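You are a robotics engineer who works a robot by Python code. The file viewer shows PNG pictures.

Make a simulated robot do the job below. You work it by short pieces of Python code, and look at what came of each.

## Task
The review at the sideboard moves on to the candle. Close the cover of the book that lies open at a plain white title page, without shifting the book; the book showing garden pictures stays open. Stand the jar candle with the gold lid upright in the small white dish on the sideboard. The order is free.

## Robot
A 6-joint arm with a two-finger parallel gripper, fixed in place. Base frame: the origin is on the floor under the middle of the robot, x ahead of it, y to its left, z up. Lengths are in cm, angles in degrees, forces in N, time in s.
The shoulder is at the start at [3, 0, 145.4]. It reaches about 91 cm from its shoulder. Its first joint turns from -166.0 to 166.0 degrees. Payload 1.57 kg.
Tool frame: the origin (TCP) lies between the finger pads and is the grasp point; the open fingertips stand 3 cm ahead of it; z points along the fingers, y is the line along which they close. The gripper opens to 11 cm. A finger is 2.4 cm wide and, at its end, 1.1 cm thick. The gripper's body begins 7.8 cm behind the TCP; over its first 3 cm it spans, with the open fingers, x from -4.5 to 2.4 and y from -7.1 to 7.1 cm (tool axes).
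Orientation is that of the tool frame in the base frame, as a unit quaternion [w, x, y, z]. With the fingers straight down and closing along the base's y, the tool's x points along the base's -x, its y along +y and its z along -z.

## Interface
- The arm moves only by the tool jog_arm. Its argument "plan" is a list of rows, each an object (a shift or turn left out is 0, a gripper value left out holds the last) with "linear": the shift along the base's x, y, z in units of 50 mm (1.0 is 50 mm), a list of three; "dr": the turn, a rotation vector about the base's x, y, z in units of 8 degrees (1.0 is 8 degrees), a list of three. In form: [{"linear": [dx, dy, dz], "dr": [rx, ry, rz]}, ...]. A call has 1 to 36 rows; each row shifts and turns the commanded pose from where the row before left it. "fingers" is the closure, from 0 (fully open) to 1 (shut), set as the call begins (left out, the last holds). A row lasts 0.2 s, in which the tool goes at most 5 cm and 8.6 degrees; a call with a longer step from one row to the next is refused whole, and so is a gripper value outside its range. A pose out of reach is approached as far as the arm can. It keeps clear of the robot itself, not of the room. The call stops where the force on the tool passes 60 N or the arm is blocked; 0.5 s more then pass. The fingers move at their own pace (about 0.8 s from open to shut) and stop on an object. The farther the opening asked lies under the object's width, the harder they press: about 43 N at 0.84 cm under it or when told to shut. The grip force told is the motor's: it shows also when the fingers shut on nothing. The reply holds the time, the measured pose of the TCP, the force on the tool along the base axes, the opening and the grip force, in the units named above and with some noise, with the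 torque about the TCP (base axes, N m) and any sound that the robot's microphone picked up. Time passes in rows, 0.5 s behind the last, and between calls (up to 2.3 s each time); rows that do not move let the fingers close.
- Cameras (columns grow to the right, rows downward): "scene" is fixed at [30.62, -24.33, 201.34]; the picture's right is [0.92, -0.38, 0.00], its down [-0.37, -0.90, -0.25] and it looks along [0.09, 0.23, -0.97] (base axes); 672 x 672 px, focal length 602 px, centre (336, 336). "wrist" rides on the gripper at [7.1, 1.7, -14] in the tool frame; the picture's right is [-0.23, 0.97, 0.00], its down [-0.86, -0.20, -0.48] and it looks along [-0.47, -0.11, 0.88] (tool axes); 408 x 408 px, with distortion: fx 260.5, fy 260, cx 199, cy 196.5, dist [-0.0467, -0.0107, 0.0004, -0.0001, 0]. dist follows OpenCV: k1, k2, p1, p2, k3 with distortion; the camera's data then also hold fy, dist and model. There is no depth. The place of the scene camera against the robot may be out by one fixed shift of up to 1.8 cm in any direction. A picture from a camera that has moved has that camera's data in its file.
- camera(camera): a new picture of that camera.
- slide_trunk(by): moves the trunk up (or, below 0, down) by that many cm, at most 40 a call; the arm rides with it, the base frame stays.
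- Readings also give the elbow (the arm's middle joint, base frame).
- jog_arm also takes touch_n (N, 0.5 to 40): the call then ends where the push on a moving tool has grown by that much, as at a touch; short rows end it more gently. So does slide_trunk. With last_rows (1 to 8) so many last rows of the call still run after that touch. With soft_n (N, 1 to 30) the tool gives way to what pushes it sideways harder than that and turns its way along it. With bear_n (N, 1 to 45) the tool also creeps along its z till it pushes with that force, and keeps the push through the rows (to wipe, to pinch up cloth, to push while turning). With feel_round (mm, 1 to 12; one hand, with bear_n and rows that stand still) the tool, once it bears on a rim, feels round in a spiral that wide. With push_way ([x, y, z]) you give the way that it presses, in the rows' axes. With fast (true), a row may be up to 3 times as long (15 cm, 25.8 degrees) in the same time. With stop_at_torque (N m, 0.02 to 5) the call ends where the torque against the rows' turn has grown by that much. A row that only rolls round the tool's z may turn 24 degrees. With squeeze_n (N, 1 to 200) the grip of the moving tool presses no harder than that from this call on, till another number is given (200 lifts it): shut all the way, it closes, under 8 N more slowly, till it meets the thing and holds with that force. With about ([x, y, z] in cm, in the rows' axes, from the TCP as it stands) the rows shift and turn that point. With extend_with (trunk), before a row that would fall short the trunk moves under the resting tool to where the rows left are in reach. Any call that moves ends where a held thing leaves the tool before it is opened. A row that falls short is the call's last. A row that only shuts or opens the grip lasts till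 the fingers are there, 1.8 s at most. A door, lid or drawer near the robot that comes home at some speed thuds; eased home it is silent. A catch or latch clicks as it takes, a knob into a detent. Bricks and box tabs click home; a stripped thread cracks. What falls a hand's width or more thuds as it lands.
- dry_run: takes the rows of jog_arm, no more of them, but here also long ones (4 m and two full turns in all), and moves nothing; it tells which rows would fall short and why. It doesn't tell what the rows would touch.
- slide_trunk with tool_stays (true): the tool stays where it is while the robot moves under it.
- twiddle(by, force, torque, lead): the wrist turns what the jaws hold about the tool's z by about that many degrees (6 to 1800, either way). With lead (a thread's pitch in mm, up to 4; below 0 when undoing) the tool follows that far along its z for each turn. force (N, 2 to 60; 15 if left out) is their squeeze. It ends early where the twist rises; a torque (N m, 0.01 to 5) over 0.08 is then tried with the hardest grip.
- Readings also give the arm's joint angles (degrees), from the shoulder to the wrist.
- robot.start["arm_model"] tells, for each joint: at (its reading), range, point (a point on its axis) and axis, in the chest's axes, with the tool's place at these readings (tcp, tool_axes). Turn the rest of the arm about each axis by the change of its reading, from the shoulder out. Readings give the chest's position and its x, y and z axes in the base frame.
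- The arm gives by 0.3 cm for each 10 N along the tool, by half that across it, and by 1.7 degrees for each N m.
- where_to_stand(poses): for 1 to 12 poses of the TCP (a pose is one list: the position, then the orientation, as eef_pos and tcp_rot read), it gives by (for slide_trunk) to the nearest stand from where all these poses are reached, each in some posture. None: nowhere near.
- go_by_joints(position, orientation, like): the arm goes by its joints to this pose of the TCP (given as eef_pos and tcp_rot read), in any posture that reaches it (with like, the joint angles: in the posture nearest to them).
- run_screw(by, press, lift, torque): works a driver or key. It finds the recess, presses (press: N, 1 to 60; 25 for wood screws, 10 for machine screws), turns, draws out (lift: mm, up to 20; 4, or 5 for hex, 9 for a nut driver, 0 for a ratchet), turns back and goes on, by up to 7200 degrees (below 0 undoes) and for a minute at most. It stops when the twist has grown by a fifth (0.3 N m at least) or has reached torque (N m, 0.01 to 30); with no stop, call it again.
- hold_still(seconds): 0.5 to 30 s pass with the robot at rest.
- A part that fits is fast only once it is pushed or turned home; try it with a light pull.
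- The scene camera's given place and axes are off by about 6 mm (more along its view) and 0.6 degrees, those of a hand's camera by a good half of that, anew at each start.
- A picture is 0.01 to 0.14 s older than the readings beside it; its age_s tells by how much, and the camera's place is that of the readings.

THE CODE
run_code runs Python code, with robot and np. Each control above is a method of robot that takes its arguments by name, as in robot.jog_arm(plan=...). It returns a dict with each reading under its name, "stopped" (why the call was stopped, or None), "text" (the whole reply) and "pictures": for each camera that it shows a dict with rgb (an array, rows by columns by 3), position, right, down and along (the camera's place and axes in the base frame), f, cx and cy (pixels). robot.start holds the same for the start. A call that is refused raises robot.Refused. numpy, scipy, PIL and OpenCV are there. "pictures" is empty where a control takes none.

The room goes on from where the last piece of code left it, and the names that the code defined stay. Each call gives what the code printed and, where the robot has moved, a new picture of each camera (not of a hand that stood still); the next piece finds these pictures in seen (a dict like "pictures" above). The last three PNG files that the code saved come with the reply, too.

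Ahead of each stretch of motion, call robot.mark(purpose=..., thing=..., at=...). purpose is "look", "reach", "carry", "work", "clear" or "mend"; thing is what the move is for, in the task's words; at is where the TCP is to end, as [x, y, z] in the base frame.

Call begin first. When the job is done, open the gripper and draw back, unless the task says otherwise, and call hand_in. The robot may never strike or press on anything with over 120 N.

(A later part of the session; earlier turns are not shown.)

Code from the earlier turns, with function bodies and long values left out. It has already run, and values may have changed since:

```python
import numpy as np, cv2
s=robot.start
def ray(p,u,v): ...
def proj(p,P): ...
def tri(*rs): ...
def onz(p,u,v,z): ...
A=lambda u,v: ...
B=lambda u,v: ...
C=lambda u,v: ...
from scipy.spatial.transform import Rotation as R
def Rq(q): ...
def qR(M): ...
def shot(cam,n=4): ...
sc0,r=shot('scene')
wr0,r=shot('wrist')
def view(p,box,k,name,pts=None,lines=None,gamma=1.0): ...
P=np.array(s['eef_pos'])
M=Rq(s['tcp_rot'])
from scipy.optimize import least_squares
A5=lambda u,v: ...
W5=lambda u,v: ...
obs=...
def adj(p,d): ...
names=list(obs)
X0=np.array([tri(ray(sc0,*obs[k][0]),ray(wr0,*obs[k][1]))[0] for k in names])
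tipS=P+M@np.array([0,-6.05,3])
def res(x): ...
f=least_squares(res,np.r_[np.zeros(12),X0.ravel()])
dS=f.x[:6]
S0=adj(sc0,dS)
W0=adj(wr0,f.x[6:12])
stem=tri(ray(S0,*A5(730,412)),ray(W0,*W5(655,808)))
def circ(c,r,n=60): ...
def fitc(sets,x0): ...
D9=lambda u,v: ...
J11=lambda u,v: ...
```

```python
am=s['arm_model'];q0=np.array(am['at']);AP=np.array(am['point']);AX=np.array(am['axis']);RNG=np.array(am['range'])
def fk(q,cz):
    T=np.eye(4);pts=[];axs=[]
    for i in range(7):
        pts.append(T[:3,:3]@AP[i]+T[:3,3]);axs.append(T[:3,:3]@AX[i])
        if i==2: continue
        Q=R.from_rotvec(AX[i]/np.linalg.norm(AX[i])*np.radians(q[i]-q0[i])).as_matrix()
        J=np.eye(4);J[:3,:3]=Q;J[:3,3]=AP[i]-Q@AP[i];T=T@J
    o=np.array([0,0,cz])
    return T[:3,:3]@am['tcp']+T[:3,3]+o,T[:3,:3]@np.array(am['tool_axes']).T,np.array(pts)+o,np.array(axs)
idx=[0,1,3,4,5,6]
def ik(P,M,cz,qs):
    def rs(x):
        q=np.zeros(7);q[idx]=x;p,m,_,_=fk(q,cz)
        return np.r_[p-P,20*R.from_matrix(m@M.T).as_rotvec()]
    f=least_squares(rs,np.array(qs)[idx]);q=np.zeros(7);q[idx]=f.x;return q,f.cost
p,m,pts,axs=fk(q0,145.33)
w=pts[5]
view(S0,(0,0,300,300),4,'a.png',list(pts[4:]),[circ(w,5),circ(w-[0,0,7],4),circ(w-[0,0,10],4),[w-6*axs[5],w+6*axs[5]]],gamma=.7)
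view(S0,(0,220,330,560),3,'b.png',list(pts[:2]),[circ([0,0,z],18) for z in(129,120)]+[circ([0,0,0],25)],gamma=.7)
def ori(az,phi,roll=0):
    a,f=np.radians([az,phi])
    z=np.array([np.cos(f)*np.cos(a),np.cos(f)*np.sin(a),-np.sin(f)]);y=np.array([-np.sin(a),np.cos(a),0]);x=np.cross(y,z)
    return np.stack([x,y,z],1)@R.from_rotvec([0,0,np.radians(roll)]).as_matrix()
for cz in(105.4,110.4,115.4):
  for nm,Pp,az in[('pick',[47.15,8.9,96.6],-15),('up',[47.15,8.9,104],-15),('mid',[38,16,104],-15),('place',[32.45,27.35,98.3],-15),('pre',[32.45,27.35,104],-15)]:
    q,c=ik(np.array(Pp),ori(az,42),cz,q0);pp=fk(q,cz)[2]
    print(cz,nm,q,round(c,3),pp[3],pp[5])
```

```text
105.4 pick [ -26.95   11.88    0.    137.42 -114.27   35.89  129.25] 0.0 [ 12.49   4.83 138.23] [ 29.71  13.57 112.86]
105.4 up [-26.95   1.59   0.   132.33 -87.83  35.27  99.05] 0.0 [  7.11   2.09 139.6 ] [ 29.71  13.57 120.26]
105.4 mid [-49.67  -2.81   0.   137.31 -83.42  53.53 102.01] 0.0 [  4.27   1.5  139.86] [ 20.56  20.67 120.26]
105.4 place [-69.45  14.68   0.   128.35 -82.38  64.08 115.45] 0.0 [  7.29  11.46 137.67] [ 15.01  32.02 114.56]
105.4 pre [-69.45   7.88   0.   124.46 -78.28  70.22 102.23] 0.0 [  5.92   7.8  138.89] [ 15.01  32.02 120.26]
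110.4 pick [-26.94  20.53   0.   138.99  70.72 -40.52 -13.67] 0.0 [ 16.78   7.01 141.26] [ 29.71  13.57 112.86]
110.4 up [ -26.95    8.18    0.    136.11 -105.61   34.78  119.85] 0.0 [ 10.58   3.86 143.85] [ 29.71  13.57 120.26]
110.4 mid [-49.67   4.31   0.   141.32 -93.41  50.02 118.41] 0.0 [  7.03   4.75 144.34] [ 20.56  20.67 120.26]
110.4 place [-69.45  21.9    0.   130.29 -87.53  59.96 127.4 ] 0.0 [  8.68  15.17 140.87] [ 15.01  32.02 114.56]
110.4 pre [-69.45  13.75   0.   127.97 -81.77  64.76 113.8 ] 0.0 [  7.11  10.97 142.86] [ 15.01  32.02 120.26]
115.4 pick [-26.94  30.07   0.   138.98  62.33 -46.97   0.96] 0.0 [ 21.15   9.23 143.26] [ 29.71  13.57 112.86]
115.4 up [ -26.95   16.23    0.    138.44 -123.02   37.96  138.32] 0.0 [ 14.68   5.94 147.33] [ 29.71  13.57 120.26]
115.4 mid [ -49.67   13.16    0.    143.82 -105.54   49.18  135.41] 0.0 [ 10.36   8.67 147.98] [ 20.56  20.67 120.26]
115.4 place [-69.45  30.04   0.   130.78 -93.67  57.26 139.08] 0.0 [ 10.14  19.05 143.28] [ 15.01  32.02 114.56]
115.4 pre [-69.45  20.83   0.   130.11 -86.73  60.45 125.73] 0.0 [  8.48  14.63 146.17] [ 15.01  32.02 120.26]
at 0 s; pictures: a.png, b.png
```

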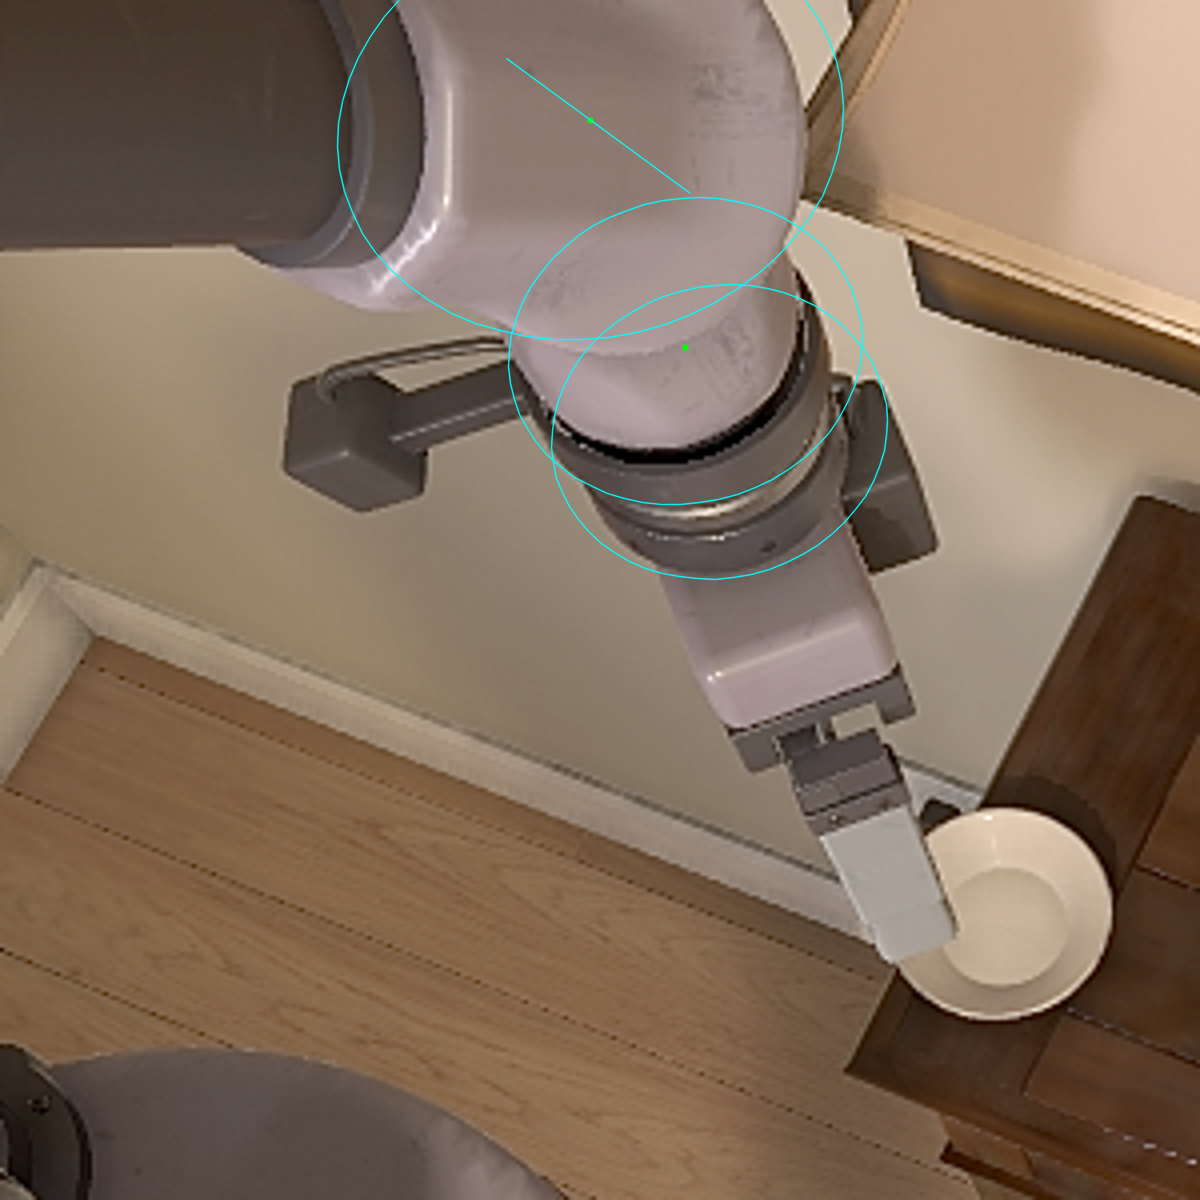

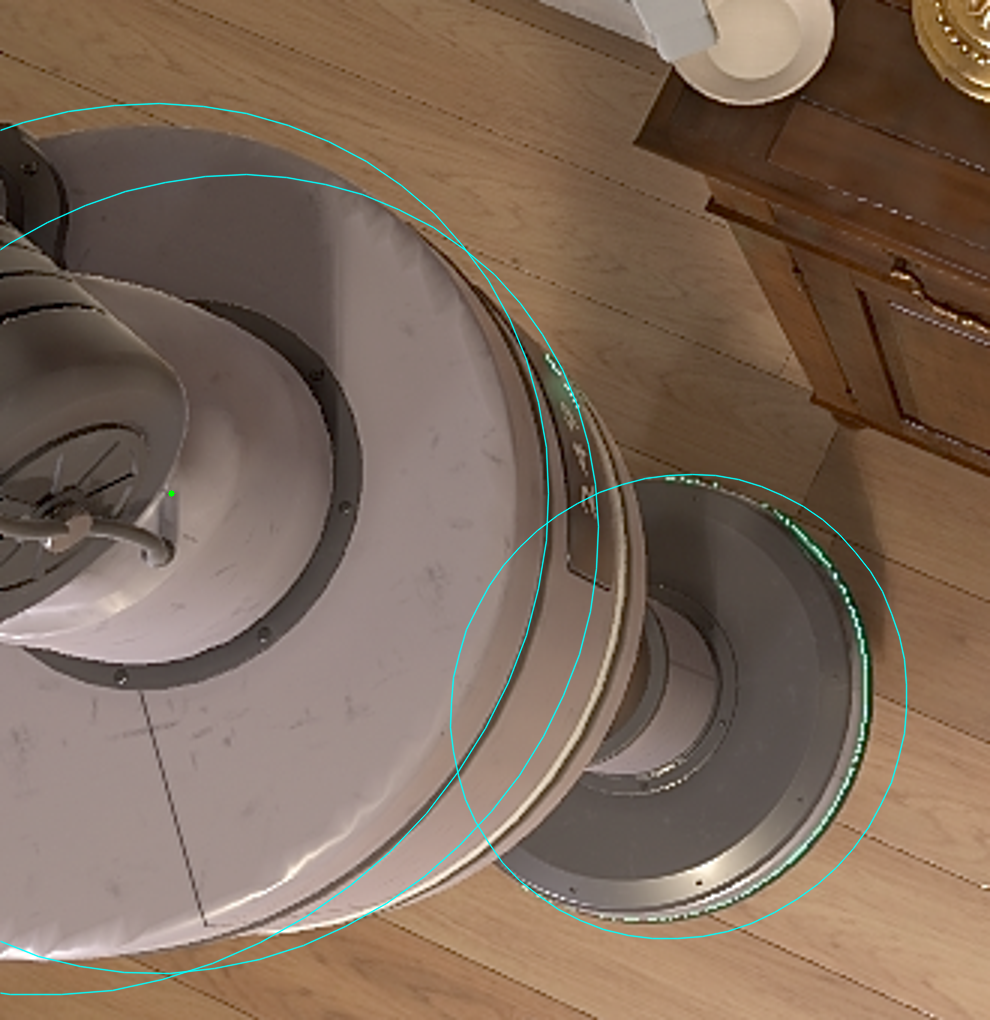

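```python
H1=np.array([52.88,4.59,95.75]);ea=np.radians(-42.9);E=np.array([np.cos(ea),np.sin(ea),0]);N=np.array([-E[1],E[0],0]);Z=np.array([0,0,1.])
qf=np.array([-27,20,0,139,70,-40,-14.])
for cz in(105.4,110.4,113.4):
    q=qf
    for nm,Pp,az in[('pre',[41.6,11.2,104],-22),('pick',[47.15,8.9,96.6],-22),('mid',[38,16,103],-22),('place',[32.45,27.35,98.3],-22),('back',[25.5,30.2,105],-22)]:
        q,c=ik(np.array(Pp),ori(az,42),cz,q);pp=fk(q,cz)[2];print(cz,nm,q,round(c,3),pp[3],pp[5])
    for th,az,ph,ro,de in[(0,-50,25,70,-6),(0,-48,25,70,0),(45,-43,25,40,0),(90,-33,28,0,0),(135,-18,28,-45,0),(170,-5,25,-80,0),(165,-5,25,-80,-4)]:
        t=np.radians(th);Pp=H1+13*(-np.cos(t)*N+np.sin(t)*Z)+de*E
        q,c=ik(Pp,ori(az,ph,ro),cz,q);pp=fk(q,cz)[2];print(cz,th,q,round(c,3),pp[3],pp[5])
print('beads',fitc([(S0,[A5(*a) for a in[(585,530),(877,540),(730,664),(625,622),(840,622),(620,430),(845,435)]]),(W0,[W5(*a) for a in[(495,705),(620,595),(535,625),(690,610),(520,775)]])],[49.4,22.5,94,5.8]))
print('outer',fitc([(S0,[A5(*a) for a in[(545,555),(916,555),(730,707),(590,440),(875,445)]]),(W0,[W5(*a) for a in[(454,695),(585,820),(490,778),(720,750)]])],[49.4,22.5,94,7.2]))
```

```text
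105.4 pre [-39.41  -0.97   0.   135.28 122.87 -51.02 -51.8 ] 0.0 [  5.38   1.96 139.77] [ 24.86  17.96 120.26]
105.4 pick [-29.74  13.84   0.   134.33  97.02 -41.57 -34.34] 0.0 [ 13.21   5.84 137.85] [ 30.41  15.66 112.86]
105.4 mid [-51.26   1.62   0.   134.59 129.38 -59.47 -42.74] 0.0 [  5.89   3.61 139.6 ] [ 21.26  22.76 119.26]
105.4 place [-69.56  17.47   0.   123.93 139.46 -69.71 -27.28] 0.0 [  7.81  12.92 137.04] [ 15.71  34.11 114.56]
105.4 back [-81.14  11.55   0.   117.31 156.33 -87.09 -26.94] 0.0 [  4.61  10.33 138.29] [  8.76  36.96 121.26]
105.4 0 [-35.47  22.07   0.   143.71 113.65 -76.34  75.75] 0.0 [ 16.26   9.45 135.83] [ 25.48  16.02 106.02]
105.4 0 [-23.49  22.92   0.   141.66  99.05 -71.84  73.18] 0.0 [ 18.35   6.67 135.58] [ 29.29  11.43 106.02]
105.4 45 [-25.07   8.81   0.   135.34 106.55 -67.2   18.16] 0.0 [ 11.04   3.76 138.75] [ 30.52  12.88 115.21]
105.4 90 [-27.03  10.29   0.   121.43 109.92 -58.54 -41.8 ] 0.0 [ 11.66   4.42 138.51] [ 34.89  16.28 120.16]
105.4 135 [-26.67  20.03   0.   115.48  91.03 -45.59 -84.34] 0.0 [ 16.57   6.82 136.39] [ 38.73  17.95 116.35]
105.4 170 [-23.43  29.84   0.   118.56  55.12 -45.32 -91.57] 0.0 [ 21.58   8.06 133.35] [ 39.66  15.89 108.28]
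105.4 165 [-28.77  26.53   0.   121.91  62.61 -47.76 -93.81] 0.0 [ 19.31   8.96 134.47] [ 36.56  18.43 109.38]
110.4 pre [-39.41   5.93   0.   139.19 110.48 -47.97 -37.11] 0.0 [  8.55   4.56 144.16] [ 24.86  17.96 120.26]
110.4 pick [-29.74  22.04   0.   135.85  84.66 -43.62 -17.69] 0.0 [ 17.13   8.08 140.83] [ 30.41  15.66 112.86]
110.4 mid [-51.26   8.67   0.   138.15 119.41 -55.29 -30.73] 0.0 [  8.5    6.86 143.77] [ 21.26  22.76 119.26]
110.4 place [-69.56  24.25   0.   125.81 132.93 -64.78 -19.77] 0.0 [  9.08  16.34 140.19] [ 15.71  34.11 114.56]
110.4 back [-81.14  16.72   0.   120.94 151.25 -79.97 -22.42] 0.0 [  5.06  13.22 142.21] [  8.76  36.96 121.26]
110.4 0 [-35.47  32.63   0.   143.06 108.97 -76.38  86.72] 0.0 [ 20.58  12.53 137.33] [ 25.48  16.02 106.02]
110.4 0 [-23.49  33.09   0.   141.03  95.06 -74.56  84.61] 0.0 [ 22.99   8.69 137.15] [ 29.29  11.43 106.02]
110.4 45 [-25.07  16.77   0.   137.63 100.44 -68.31  30.6 ] 0.0 [ 15.14   5.68 142.2 ] [ 30.52  12.88 115.21]
110.4 90 [-27.03  15.95   0.   124.84 102.28 -58.45 -29.99] 0.0 [ 14.53   5.89 142.39] [ 34.89  16.28 120.16]
110.4 135 [-26.67  25.86   0.   117.75  82.52 -48.16 -71.53] 0.0 [ 19.32   8.2  139.68] [ 38.73  17.95 116.35]
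110.4 170 [-23.43  36.96   0.   118.66  51.69 -51.81 -82.64] 0.0 [ 24.61   9.37 135.62] [ 39.66  15.89 108.28]
110.4 165 [-28.77  33.81   0.   122.32  58.49 -53.98 -83.84] 0.0 [ 22.4   10.66 136.88] [ 36.56  18.43 109.38]
113.4 pre [-39.41  10.86   0.   140.83 102.76 -47.4  -27.27] 0.0 [ 10.77   6.39 146.41] [ 24.86  17.96 120.26]
113.4 pick [-29.75  27.41   0.   136.03  78.72 -45.85  -8.69] 0.0 [ 19.53   9.45 142.18] [ 30.41  15.66 112.86]
113.4 mid [-51.26  13.63   0.   139.57 113.05 -53.74 -22.61] 0.0 [ 10.28   9.08 145.89] [ 21.26  22.76 119.26]
113.4 place [-69.56  28.75   0.   126.26 128.91 -62.37 -14.95] 0.0 [  9.88  18.47 141.73] [ 15.71  34.11 114.56]
113.4 back [-81.14  20.36   0.   122.49 148.02 -76.03 -19.33] 0.0 [  5.36  15.19 144.3 ] [  8.76  36.96 121.26]
113.4 0 [-35.47  39.04   0.   141.86 106.67 -76.8   92.63] 0.0 [ 22.92  14.2  137.75] [ 25.48  16.02 106.02]
113.4 0 [-23.49  39.3    0.   139.87  93.34 -76.39  90.62] 0.0 [ 25.53   9.8  137.64] [ 29.29  11.43 106.02]
113.4 45 [-25.07  22.1    0.   138.27  97.29 -69.59  37.9 ] 0.0 [ 17.76   6.91 143.82] [ 30.52  12.88 115.21]
113.4 90 [-27.03  19.89   0.   126.24  98.04 -59.08 -22.88] 0.0 [ 16.47   6.87 144.42] [ 34.89  16.28 120.16]
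113.4 135 [-26.67  29.78   0.   118.47  78.4  -50.26 -64.54] 0.0 [ 21.07   9.08 141.37] [ 38.73  17.95 116.35]
113.4 170 [-23.43  41.48   0.   118.08  50.52 -55.56 -78.24] 0.0 [ 26.37  10.13 136.68] [ 39.66  15.89 108.28]
113.4 165 [-28.77  38.47   0.   121.9   56.99 -57.68 -78.84] 0.0 [ 24.22  11.66 137.99] [ 36.56  18.43 109.38]
beads (array([49.63, 22.84, 94.76,  5.7 ]), np.float64(0.14012095790495405))
outer (array([49.42, 22.55, 93.48,  7.  ]), np.float64(0.3447014644092885))
at 0 s; pictures: none, as the robot has not moved
```

```python
robot.mark(purpose='reach',thing='jar candle with the gold lid',at=[29.1,14.4,105.5])
r=robot.slide_trunk(by=-31);print(r['text'])
```

```text
time_s: 4.3
eef_pos: [29.27, 14.31, 105.63]
tcp_rot: [0.0, 0.0, 1.0, 0.0]
wrist_force: [0.2, 0.5, -1.2]
moment: [0.0, -0.01, -0.02]
width: 11.02
grip_force: 0.1
joint angles: [-28.6, 0.7, 0.0, 131.9, -14.7, 55.2, 14.0]
elbow: [6.5, 2.05, 148.71]
trunk travel left (down, up): [-13.7, 45.3]
chest position: [0.05, -0.01, 114.48]
chest axes: [[1.0, 0.0, 0.0], [0.0, 1.0, 0.0], [0.0, 0.0, 1.0]]
at 4 s; pictures: scene, wrist
```

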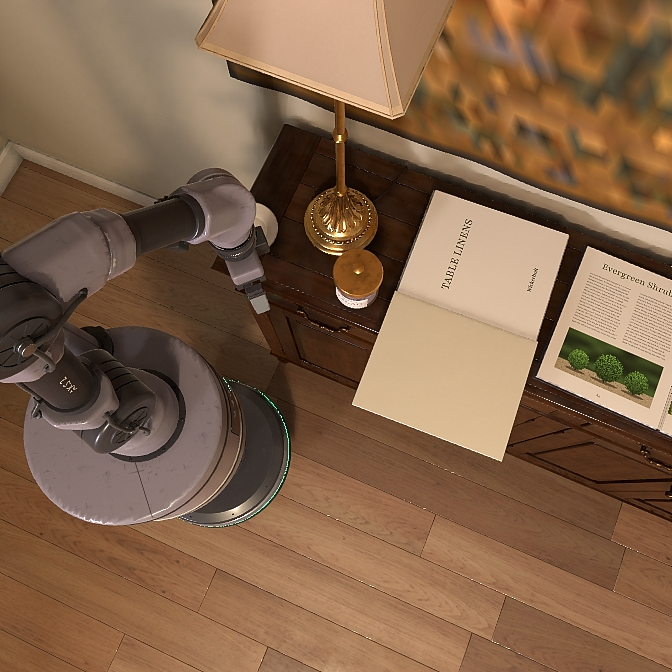

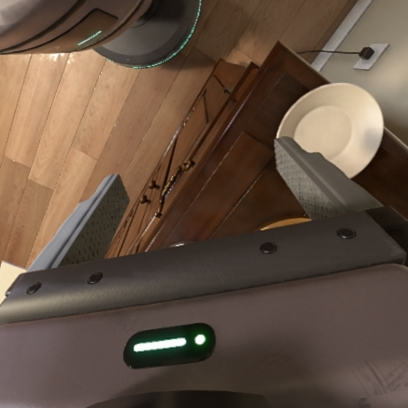

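```python
r1=r
sc1,_=shot('scene');wr1,_=shot('wrist')
print(wr1['position'])
view(wr1,(210,25,408,225),6,'a.png',[[22.63,24.1,89.99],[30.49,19.35,90.91]],[circ([32.44,27.31,93.8],5.53),circ([32.49,27.41,91.8],3.11)],gamma=.7)
P1=np.array(r['eef_pos'])
view(adj(sc1,dS),(215,255,295,335),12,'b.png',[P1+M@np.array([x,-y,3]) for x in(-1.2,1.2) for y in(5.5,6.6)],gamma=.7)
cz=114.48
qa=np.array(r['joint angles'])
Ppre=np.array([41.2,11.3,104.5]);qb,c=ik(Ppre,ori(-22,42),cz,qf);print(qb)
for t in np.linspace(0,1,9):
    p,m,_,_=fk(qa+(qb-qa)*t,cz);print(p,p+m@[0,6,3],p+m@[0,-6,3],p+m@[7.1,1.7,-14])
```

```text
[ 22.14  15.92 119.69]
[-40.09  11.58   0.   141.54 101.81 -47.78 -24.97]
[ 29.26  14.3  105.69] [ 29.26  20.3  102.7 ] [ 29.26   8.3  102.69] [ 22.14  16.   119.68]
[ 30.68  19.13 104.89] [ 30.69  25.56 102.97] [ 31.12  13.74 100.92] [ 22.46  18.22 118.35]
[ 32.77  22.79 104.78] [ 33.02  29.42 103.74] [ 33.62  17.97 100.19] [ 23.16  20.27 117.05]
[ 35.38  24.88 105.  ] [ 36.06  31.54 104.58] [ 36.57  20.4  100.15] [ 24.2   21.92 115.75]
[ 38.14  25.17 105.23] [ 39.41  31.75 105.12] [ 39.56  20.71 100.42] [ 25.49  22.94 114.41]
[ 40.55  23.65 105.26] [ 42.55  30.05 105.13] [ 42.    18.89 100.76] [ 26.79  23.14 112.98]
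[ 42.12  20.54 105.05] [ 44.93  26.61 104.58] [ 43.3   15.24 101.11] [ 27.81  22.42 111.46]
[ 42.41  16.24 104.72] [ 46.04  21.78 103.61] [ 43.03  10.33 101.61] [ 28.23  20.83 109.95]
[ 41.2  11.3 104.5] [ 45.51  16.03 102.49] [ 41.02   4.9  102.49] [ 27.79  18.55 108.59]
at 4 s; pictures: a.png, b.png
```

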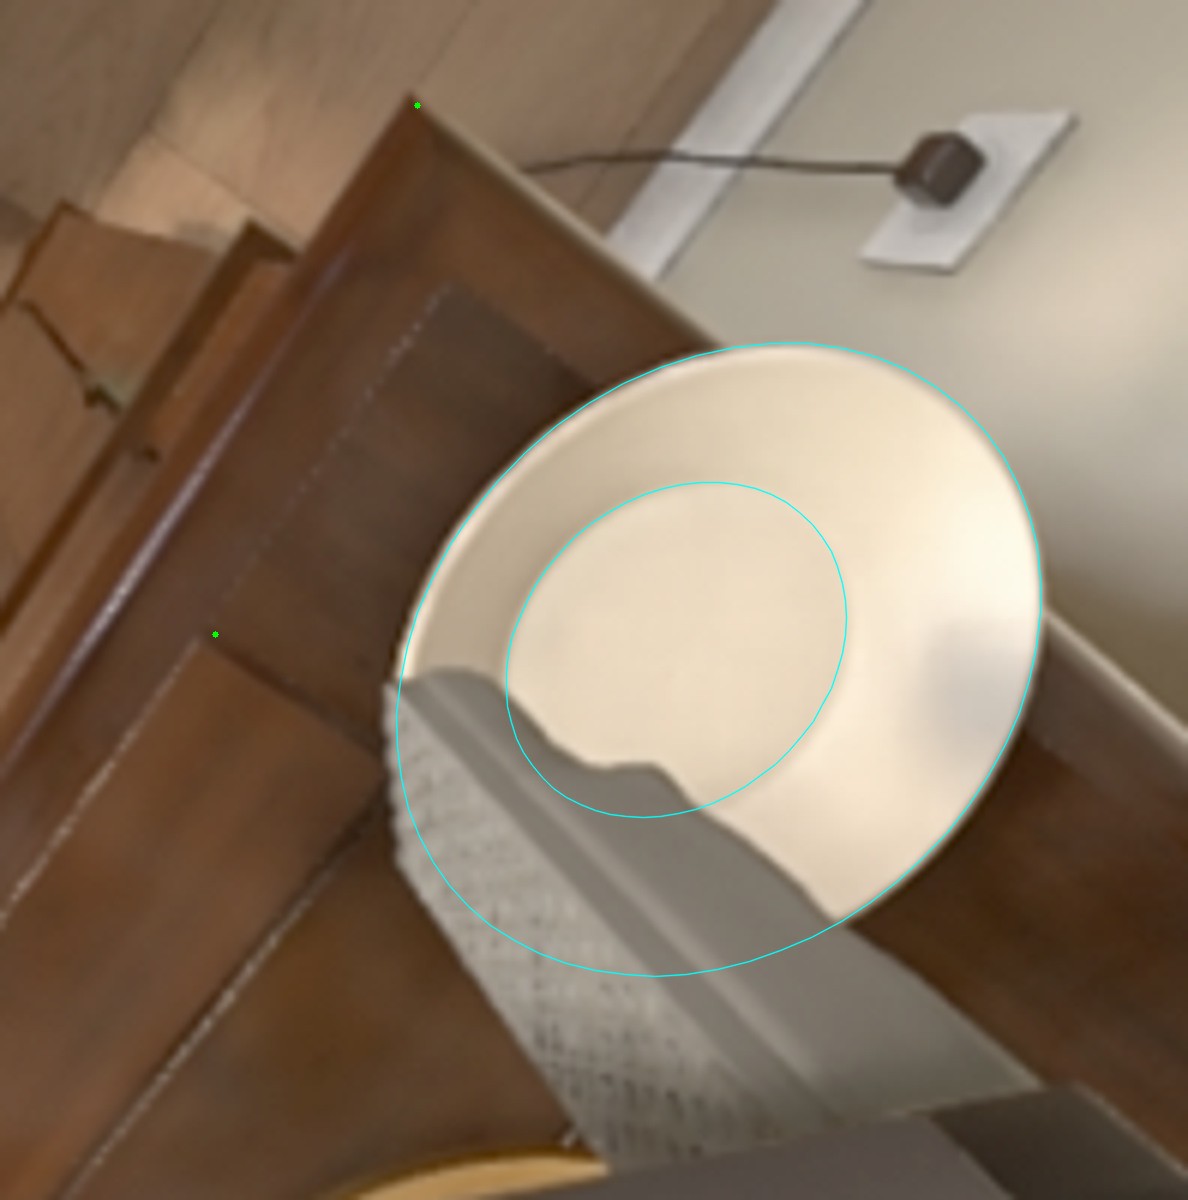

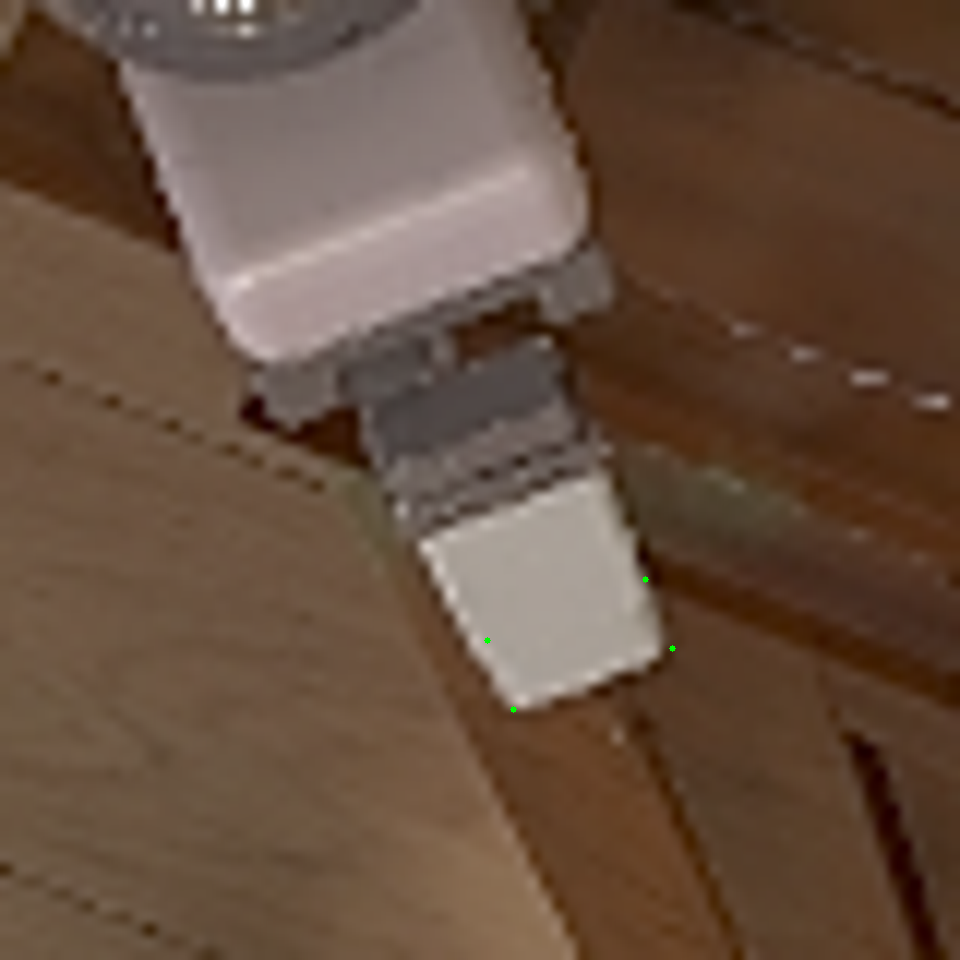

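```python
def boxpts(x,y,z,d=1.0):
    g=[np.linspace(a,b,max(2,int(np.ceil(abs(b-a)/d))+1)) for a,b in(x,y,z)]
    G=np.stack(np.meshgrid(*g,indexing='ij'),-1);m=np.ones(G.shape[:3],bool);m[1:-1,1:-1,1:-1]=False
    return G[m]
def fingers(w,d=.6): return [boxpts((-1.2,1.2),(sg*w/2,sg*(w/2+1.1)),(-1,3),d) for sg in(-1,1)]
def hand(w):
    o=fingers(w)+[boxpts((-1.5,1.5),(sg*w/2,sg*(w/2+2)),(-7.8,-1)) for sg in(-1,1)]
    o+=[boxpts((-2.6,2.6),(-7.3,7.3),(-15,-7.8)),boxpts((-5.5,-2.6),(-3,3),(-15,-7.8)),boxpts((2.6,9.5),(-.5,3.9),(-17.5,-12.5)),boxpts((-4,4),(-4,4),(-28.5,-15))]
    return np.vstack(o)
LAMP=np.array([49.5,22.6]);CAN=np.array([47.15,8.9]);DISH=np.array([32.45,27.33]);TZ=90.9
def dcyl(X,c,r,z0,z1):
    a=np.linalg.norm(X[:,:2]-c,axis=1)-r;b=np.maximum(z0-X[:,2],X[:,2]-z1)
    return (np.hypot(np.maximum(a,0),np.maximum(b,0))+np.minimum(np.maximum(a,b),0)).min()
def dlamp(X): return min(dcyl(X,LAMP,r,90,z) for r,z in[(7.2,93.5),(6.5,94.3),(5.8,95.2),(4.8,97),(3.6,99),(2.5,101),(1.7,105),(1.5,150)])
def dcan(X,c=CAN,z=TZ): return min(dcyl(X,c,4.42,z,z+10.1),dcyl(X,c,1.1,z,z+12.6))
Hd=hand(11);Pg=np.array([47.15,8.9,96.6]);out=[]
for az in(-22,-12,0,10):
  for ph in(42,50):
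    for x in(38,40,42):
      for y in(6,8.5,11):
        for z in(105,108,111):
            Pp=np.array([x,y,z]);qb,c=ik(Pp,ori(az,ph),cz,qf)
            if qb[3]>145 or qb[5]>-15 or qb[4]>150: continue
            dl=dc=99;L=0;pl=P1
            for t in np.linspace(0,1,13):
                p,m,_,_=fk(qa+(qb-qa)*t,cz);X=p+Hd@m.T;dl=min(dl,dlamp(X));dc=min(dc,dcan(X));L+=np.linalg.norm(p-pl);pl=p
            if dl>3 and dc>2: out.append((round(L+np.linalg.norm(Pp-Pg),1),round(dl,1),round(dc,1),az,ph,x,y,z,qb))
for o in sorted(out,key=lambda o:o[0])[:25]:print(*o)
```

```text
40.6 3.4 2.7 0 50 42 11 108 [-25.19  -1.1    0.   141.92 101.56 -18.5  -72.71]
40.7 5.2 3.7 0 50 40 11 108 [-27.22  -3.92   0.   145.   102.1  -19.93 -70.87]
44.8 3.0 3.5 -12 50 40 8.5 108 [-28.4   -2.88   0.   143.89 111.17 -29.41 -64.51]
45.0 3.3 2.5 -22 50 38 11 105 [-39.39   4.72   0.   142.82 115.77 -41.53 -43.02]
46.3 4.5 4.7 -12 50 38 11 108 [-35.84  -3.46   0.   144.51 115.9  -34.66 -60.36]
48.1 3.4 4.3 -22 42 38 11 108 [-44.21   2.12   0.   144.33 113.39 -50.88 -33.71]
48.1 3.2 5.7 -12 42 40 11 111 [-37.34  -4.46   0.   143.96 107.06 -40.15 -49.85]
48.3 3.8 5.8 0 50 40 11 111 [-27.22  -8.24   0.   142.18 123.45 -22.45 -92.02]
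48.5 4.0 5.7 0 50 40 8.5 111 [-21.67 -10.03   0.   143.85 125.04 -18.47 -99.81]
49.0 5.4 6.7 0 50 38 11 111 [-29.57 -11.31   0.   144.99 124.06 -24.34 -89.92]
52.2 3.6 6.6 -12 50 38 8.5 111 [-30.77 -10.12   0.   143.93 126.13 -34.14 -76.7 ]
52.5 3.4 6.8 -12 50 38 11 111 [-35.84  -7.75   0.   141.72 127.59 -37.84 -72.15]
at 4 s; pictures: none, as the robot has not moved
```

```python
Pp=np.array([38,11.8,107]);Mp=ori(-16,48);qb,c=ik(Pp,Mp,cz,qf)
ds=[]
for t in np.linspace(0,1,25):
    p,m,_,_=fk(qa+(qb-qa)*t,cz);X=p+Hd@m.T;ds.append((dlamp(X),dcan(X)))
print(qb,np.min(ds,0))
assert np.min(ds,0)[0]>3.5 and qb[3]<145.5
robot.mark(purpose='reach',thing='jar candle with the gold lid',at=Pp.tolist())
r=robot.go_by_joints(position=Pp.tolist(),orientation=qR(Mp),like=qb.tolist());print(r['text'])
```

```text
[-40.04   0.54   0.   144.06 113.17 -40.28 -47.21] [4.15 4.  ]
time_s: 6.9
eef_pos: [37.86, 11.78, 106.93]
tcp_rot: [0.357, 0.13, 0.924, -0.05]
wrist_force: [0.4, 0.0, -0.1]
moment: [-0.02, 0.01, 0.01]
width: 11.02
grip_force: 0.1
joint angles: [-40.2, 0.4, 0.0, 144.1, 113.2, -40.4, -47.1]
elbow: [6.11, 2.35, 148.78]
trunk travel left (down, up): [-13.7, 45.3]
chest position: [0.05, 0.0, 114.47]
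chest axes: [[1.0, 0.0, 0.0], [0.0, 1.0, -0.0001], [0.0, 0.0001, 1.0]]
at 7 s; pictures: scene, wrist
```

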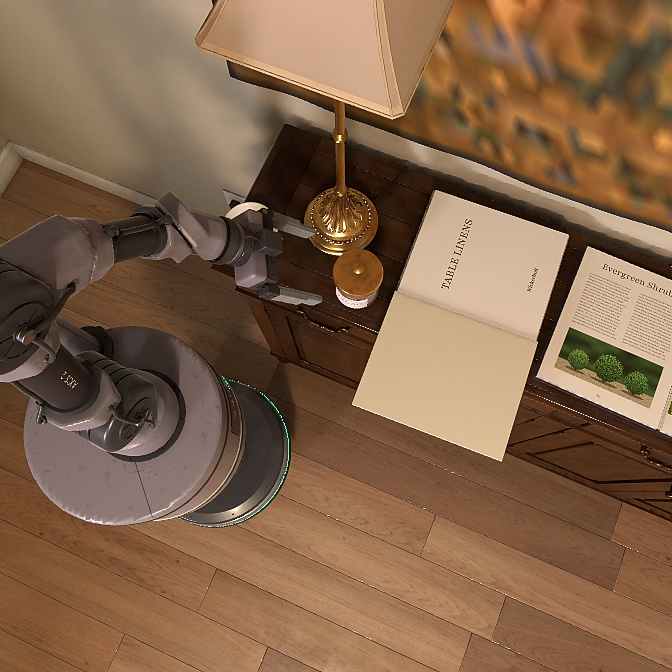

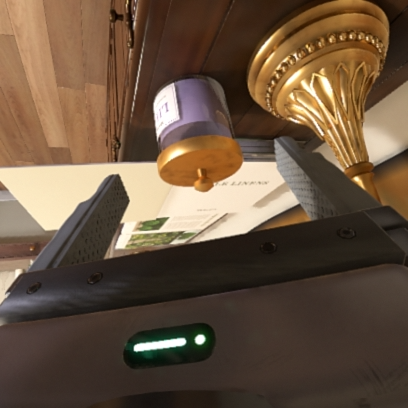

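```python
r2=r
sc2,_=shot('scene');wr2,_=shot('wrist')
cl=[circ([*CAN,100.9],4.41),circ([*CAN,99.5],4.41),circ([*CAN,90.9],4.1)]
view(wr2,(135,60,275,200),8,'a.png',[[*CAN,102.6]],cl,gamma=.7)
def seg(a,b): return np.linspace(a,b,12)
bl=[seg(H1-22.4*N,H1+22*N),seg(H1,H1+27.2*E),seg(H1-22.4*N,H1-22.4*N+27.2*E),seg(H1+27.2*E-22.4*N,H1+27.2*E+22*N),seg(H1-4.85*Z,H1-4.85*Z+22*N)]
view(wr2,(0,110,330,260),4,'b.png',None,bl,gamma=.9)
view(wr2,(230,0,408,210),5,'c.png',None,[circ([*LAMP,z],r_) for r_,z in[(7.2,93.5),(5.8,95.2),(4.8,97),(3.6,99),(2.5,101),(1.7,105)]],gamma=.8)
```

```text
at 7 s; pictures: a.png, b.png, c.png
```

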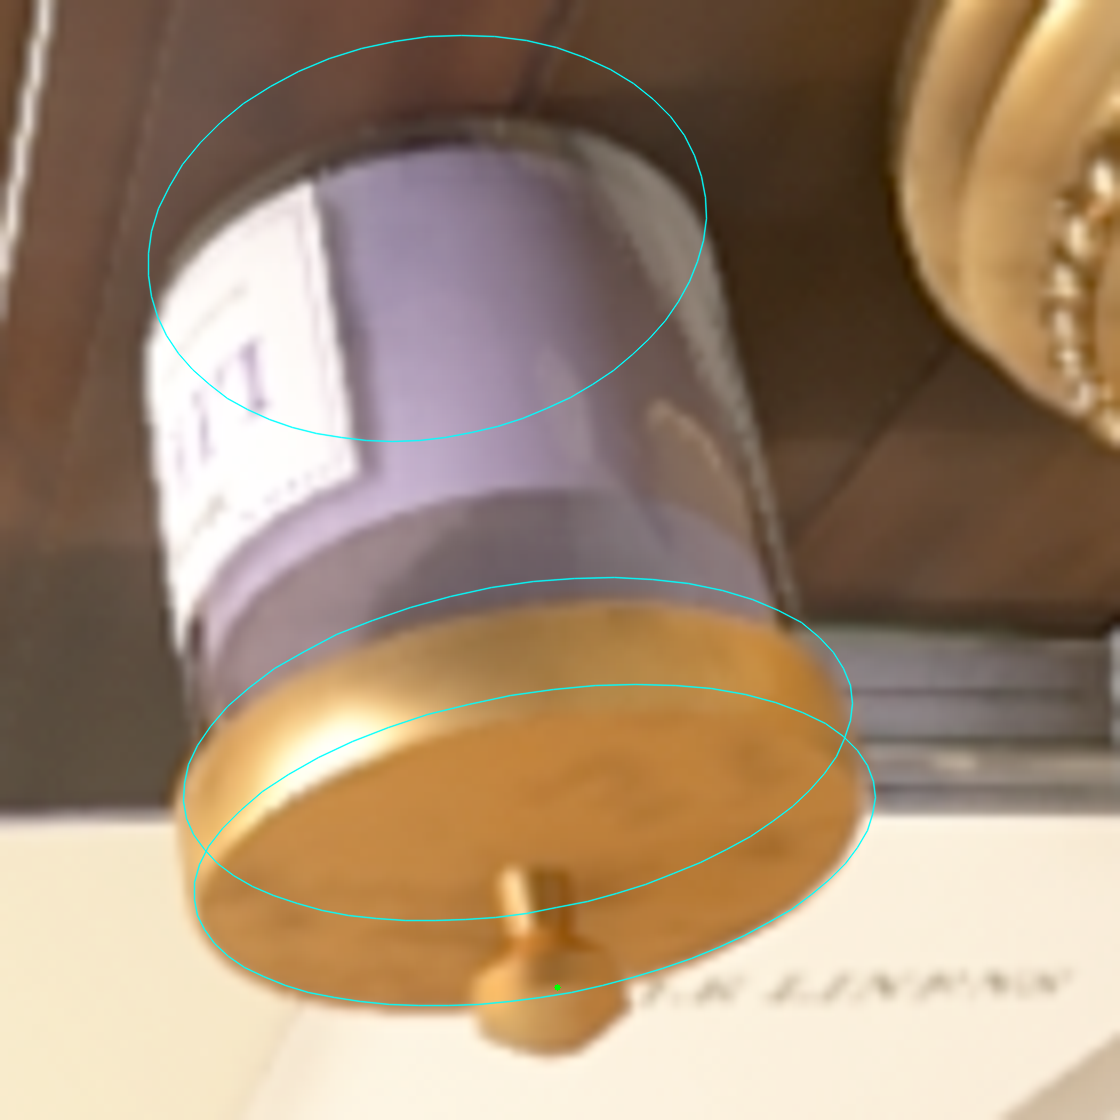

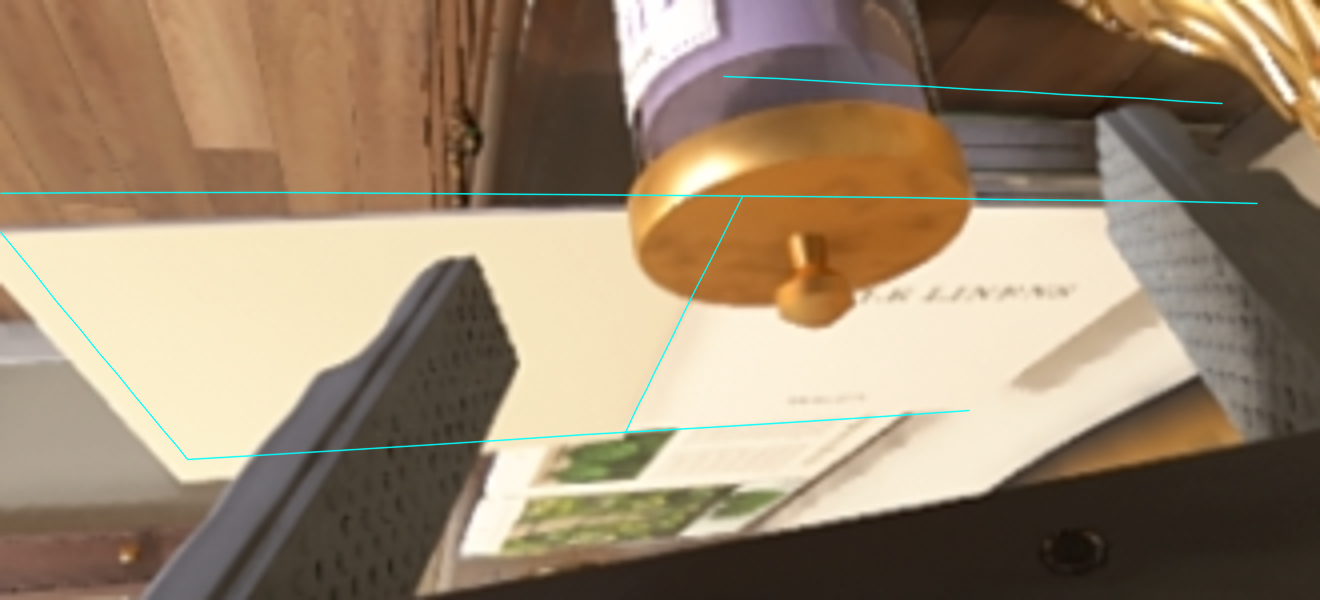

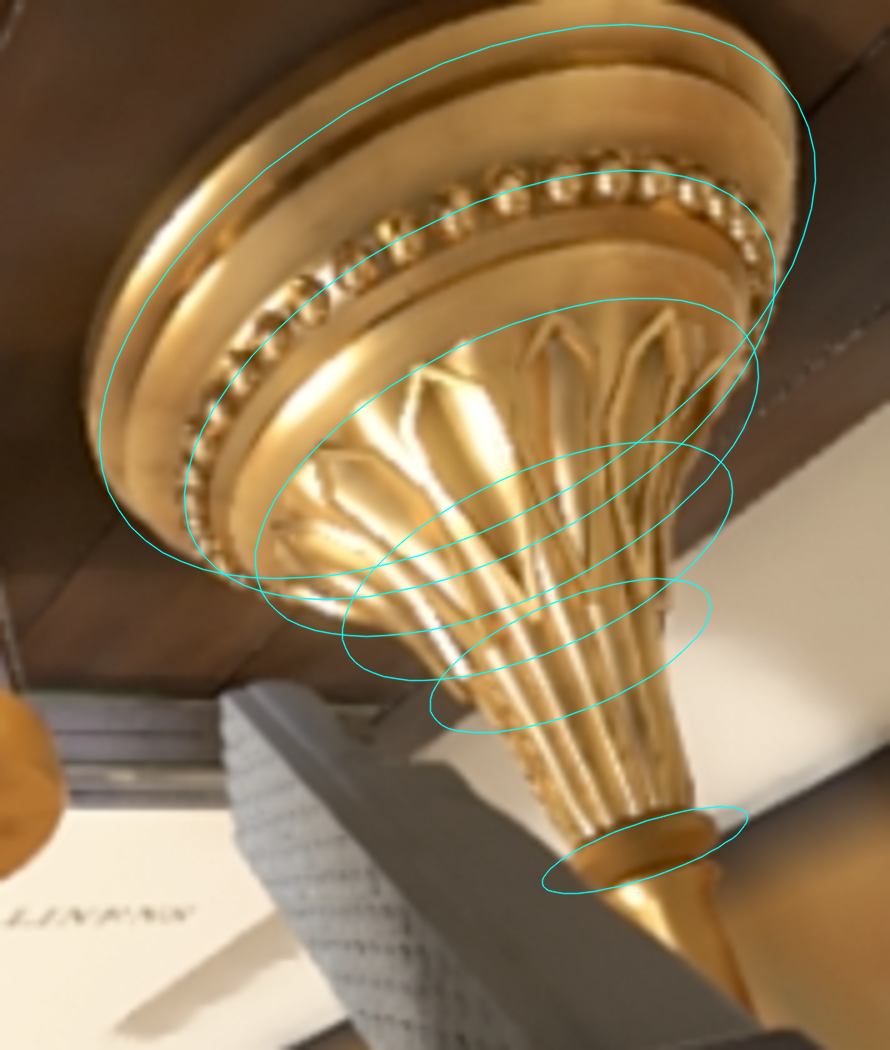

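```python
def adjw(p,d):
    Cm=np.stack([p['right'],p['down'],p['along']],1)
    return adj(p,np.r_[Cm@d[:3],Cm@d[3:6]])
W16=lambda u,v:(210+u/6,25+v/6);W28=lambda u,v:(135+u/8,60+v/8);W24=lambda u,v:(u/4,110+v/4)
cams={'s':sc0,'w0':wr0,'w1':wr1,'w2':wr2}
O={k:{'s':v[0],'w0':v[1]} for k,v in obs.items()}
O['FL']['w1']=W16(411,93);O['J1']['w1']=W16(203,637);O['knob']['w2']=W28(550,995)
O['C2']={'s':B(602,1055),'w2':W24(181,483)}
O['S']={'s':B(490,206),'w2':W24(1075,290)}
O['plate1']={'w0':W5(1039,55),'w1':W16(1077,114)}
O['plate2']={'w0':W5(924,150),'w1':W16(858,259)}
O['foot']={'w0':W5(429,118),'w1':W16(62,202)}
seam=[[('s',A5(305,816)),('s',A5(925,1070)),('w2',W28(178,0)),('w2',W28(62,545)),('w1',W16(0,922)),('w1',W16(445,288)),('w0',W5(190,720))],
[('s',A5(360,714)),('s',A5(975,957)),('w2',W28(578,0)),('w2',W28(522,105)),('w1',W16(75,1190)),('w1',W16(380,815)),('w0',W5(372,620)),('w0',W5(525,385))],
[('s',A5(446,533)),('s',A5(1045,765)),('w2',W28(950,345)),('w2',W28(790,540)),('w0',W5(693,452))]]
def bundle():
    names=list(O)
    X0=np.array([tri(*[ray(cams[c],*uv) for c,uv in O[k].items()])[0] for k in names])
    def cs(x): return {k:(adj(p,x[:6]) if k=='s' else adjw(p,x[6:12])) for k,p in cams.items()}
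    def res(x):
        c=cs(x);X=x[13:].reshape(-1,3);o=[]
        for k,Y in zip(names,X):
            for cn,uv in O[k].items(): o+=list((proj(c[cn],Y)[0]-uv)/(1.5 if k in('cord','BL','S') else .6))
        o+=list(x[:3]/1.0)+list(x[3:6]/.4)+list(x[6:9]/.2)+list(x[9:12]/.25)
        o+=list((proj(c['s'],P+M@[0,-6.4,3])[0]-(170+550/9,160+698/9))/np.array([1.2,2]))
        o+=list((proj(c['s'],P1+M@[0,-6.4,3])[0]-(215+591/12,255+683/12))/np.array([.8,1.2]))
        for L in seam:
            Y=np.array([onz(c[cn],*uv,x[12])[:2] for cn,uv in L]);a=Y@E[:2];b=Y@N[:2]
            o+=list((b-np.polyval(np.polyfit(a,b,1),a))/.1)
        z=dict(zip(names,X[:,2]));o+=[(z['J1']-x[12])/.05,(z['J3']-x[12])/.05]
        return np.array(o)
    f=least_squares(res,np.r_[np.zeros(12),91,X0.ravel()],loss='soft_l1')
    print(f.x[:13],f.cost,np.abs(f.fun).max())
    X=dict(zip(names,f.x[13:].reshape(-1,3)))
    for k in names:print(k,X[k])
    return f.x[:6],f.x[6:12],cs(f.x),X
dS,dW,CC,XX=bundle()
print('lid',fitc([(CC['s'],[J11(*a) for a in[(535,206),(251,460),(806,470),(525,720),(335,280),(730,285)]]),(CC['w0'],[W5(*a) for a in[(315,690),(417,775),(312,869),(208,782)]]),(CC['w2'],[W28(*a) for a in[(190,900),(400,1011),(868,800),(750,915),(620,708),(400,752),(270,985)]])],[47,9,100,4.5]))
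print('rim',fitc([(CC['s'],[D9(*a) for a in[(730,377),(973,600),(715,856),(900,443),(893,783),(530,782),(590,420)]]),(CC['w0'],[W5(*a) for a in[(680,163),(800,290),(650,441),(527,315),(575,205),(755,395),(765,200),(562,403)]]),(CC['w1'],[W16(*a) for a in[(790,343),(1044,600),(600,392),(420,600),(950,400),(960,820),(850,915),(490,485)]])],[32.6,27.6,93,5.5]))
for uv in[(470,118),(300,165),(620,148)]:
    print([round(np.linalg.norm(onz(CC['w2'],*W28(*uv),z)[:2]-XX['knob'][:2]),2) for z in(90.9,91.5,92,92.5)])
```

```text
[-0.43  0.32 -0.92  0.07  0.31  0.57  0.06  0.24 -0.   -0.02  0.08  0.06
 92.03] 10.905278737952264 1.4709622625203167
FL [22.67 23.99 90.51]
J1 [30.45 19.09 92.04]
J3 [39.46 28.17 92.03]
BL [46.95 47.99 91.14]
dishfloor [32.53 27.41 92.09]
knob [ 47.     8.9  103.03]
lid [ 47.04   8.98 101.23]
cover [ 37.54 -11.61  97.26]
T [60.78  2.18 96.44]
cord [66.26 29.27 91.87]
C2 [ 57.19 -29.91  97.4 ]
S [71.35 12.49 96.23]
plate1 [29.81 67.79 41.12]
plate2 [35.73 62.62 31.41]
foot [25.   24.17  6.03]
lid (array([ 47.03,   8.92, 101.37,   4.28]), np.float64(0.5172843816608697))
rim (array([32.43, 27.13, 94.52,  5.45]), np.float64(0.17314367972004874))
[np.float64(2.32), np.float64(2.87), np.float64(3.34), np.float64(3.82)]
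[np.float64(2.31), np.float64(2.79), np.float64(3.23), np.float64(3.69)]
[np.float64(3.22), np.float64(3.41), np.float64(3.64), np.float64(3.93)]
at 7 s; pictures: none, as the robot has not moved
```

```python
from scipy.spatial.transform import Slerp
TZ=92.0;CAN=np.array([47.0,8.9]);DISH=np.array([32.43,27.17]);LAMP=np.array([49.25,22.35])
def dlamp(X): return min(dcyl(X,LAMP,r,90,z) for r,z in[(7.2,93.7),(6.7,94.9),(5.8,95.6),(4.9,97.3),(3.5,99),(2.4,101),(1.7,105.5),(1.5,150)])
def dcan(X,c=CAN,z=TZ): return min(dcyl(X,c,4.15,z,z+9),dcyl(X,c,4.38,z+8,z+9.4),dcyl(X,c,1.1,z,z+11.9))
def pose(r): return np.array(r['eef_pos'],float),Rq(r['tcp_rot'])
def rows(start,path):
    o=[];p,m=start
    for p2,m2 in path:
        o.append({'linear':((p2-p)/5).tolist(),'dr':(np.degrees(R.from_matrix(m2@m.T).as_rotvec())/8).tolist()});p,m=p2,m2
    return o
def ease(n): 
    t=np.arange(1,n+1)/n;return .75*(3*t*t-2*t**3)+.25*t
def bez(ps,t):
    ps=[np.array(p,float) for p in ps]
    while len(ps)>1: ps=[a*(1-t)+b*t for a,b in zip(ps,ps[1:])]
    return ps[0]
def curve(start,ctrl,Mend,n,turn_by=1.0):
    sl=Slerp([0,1],R.from_matrix([start[1],Mend]))
    return [(bez([start[0]]+list(ctrl),t),sl(min(1,t/turn_by)).as_matrix()) for t in ease(n)]
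STILL={'linear':[0,0,0],'dr':[0,0,0]}
Mg=ori(-22,36);Pg=np.array([*CAN,97.3])-Mg[:,2]*1.0
st=pose(r2)
path=curve(st,[Pg-5*Mg[:,2]+[0,0,1],Pg],Mg,10,.6)
q=np.array(r2['joint angles'])
for p,m in path:
    X=p+Hd@m.T;q,c=ik(p,m,cz,q);print(p,round(dlamp(X),2),round(dcan(X),2),round(((X-H1)@E).max(),2),round(dcyl(X,DISH,5.5,92,94.6),1),q)
print(robot.dry_run(plan=rows(st,path))['text'])
```

```text
[ 38.28  11.68 106.46] 6.44 5.28 -9.96 11.6 [-40.27   2.08   0.   144.57 109.36 -41.07 -42.04]
[ 39.03  11.5  105.64] 5.98 4.38 -9.32 11.6 [-40.12   4.9    0.   144.66 104.21 -42.39 -35.07]
[ 40.01  11.25 104.58] 5.12 3.29 -8.48 11.4 [-39.89   8.73   0.   144.58  98.43 -44.78 -26.44]
[ 41.12  10.95 103.37] 3.97 2.13 -7.53 10.2 [-39.6   13.26   0.   144.19  93.28 -48.24 -17.46]
[ 42.28  10.6  102.12] 2.84 1.35 -6.52 8.1 [-39.26  18.12   0.   143.42  89.47 -52.47  -9.13]
[ 43.4   10.25 100.91] 2.15 1.07 -5.51 6.4 [-38.45  22.45   0.   142.34  86.67 -55.78  -3.12]
[44.42  9.9  99.82] 1.92 1.15 -4.53 5.4 [-36.65  25.08   0.   141.21  83.54 -55.88  -0.98]
[45.28  9.58 98.92] 1.38 1.22 -3.69 4.7 [-35.17  27.24   0.   140.18  81.09 -56.03   0.64]
[45.9   9.34 98.25] 0.97 1.23 -3.06 4.4 [-34.09  28.8    0.   139.38  79.37 -56.16   1.74]
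[46.25  9.2  97.89] 0.93 1.21 -2.72 4.2 [-33.5   29.65   0.   138.92  78.45 -56.24   2.3 ]
every row is in reach
at 7 s; pictures: scene, wrist
```

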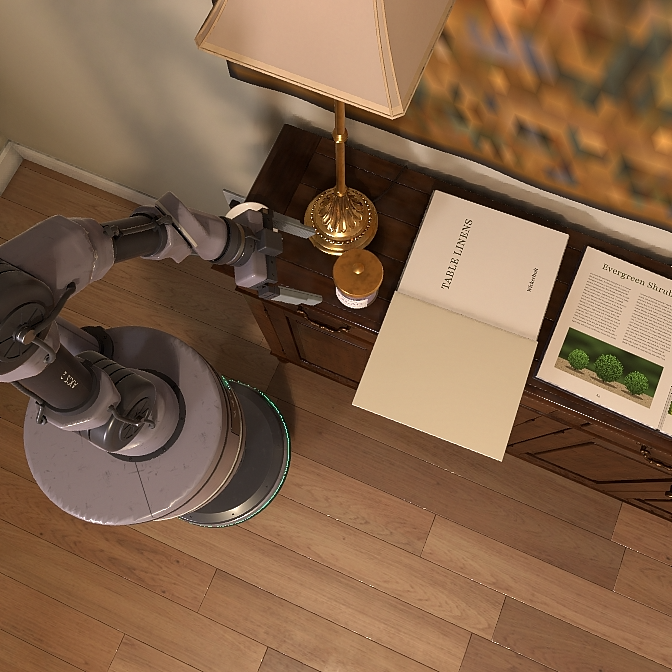

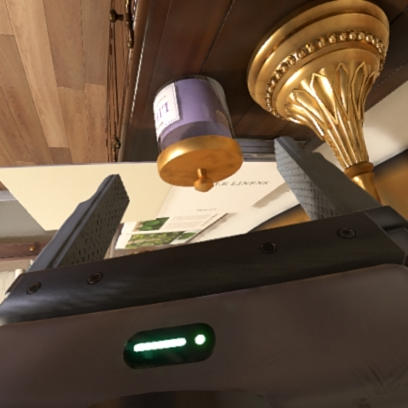

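```python
robot.mark(purpose='reach',thing='jar candle with the gold lid',at=Pg.tolist())
r=robot.jog_arm(plan=rows(st,path),fingers=0.04);print(r['text']);print(Pg,qR(Mg))
r3=r
wr3,_=shot('wrist');W3=adjw(wr3,dW)
view(W3,(60,40,360,280),4,'a.png',None,[circ([*CAN,101.3],4.35),circ([*CAN,100],4.35),circ([*CAN,97.3],4.15),circ([*CAN,92],3.3)],gamma=.7)
```

```text
time_s: 9.2
eef_pos: [46.46, 9.27, 97.96]
tcp_rot: [0.442, 0.169, 0.877, -0.086]
wrist_force: [0.0, 0.7, -0.6]
moment: [0.02, -0.02, 0.03]
width: 10.6
grip_force: 0.0
joint angles: [-33.2, 29.2, 0.0, 138.5, 78.5, -55.1, 0.8]
elbow: [19.55, 10.99, 142.63]
joints allow a turn about the tool's z of: [170.0, -170.0]
trunk travel left (down, up): [-13.7, 45.3]
chest position: [0.06, -0.01, 114.47]
chest axes: [[1.0, 0.0, -0.0001], [0.0, 1.0, 0.0], [0.0001, 0.0, 1.0]]
[46.25  9.2  97.89] [0.44564941557132876, 0.17001205975432956, 0.8746362247725205, -0.08662547116579845]
at 9 s; pictures: scene, wrist, a.png
```

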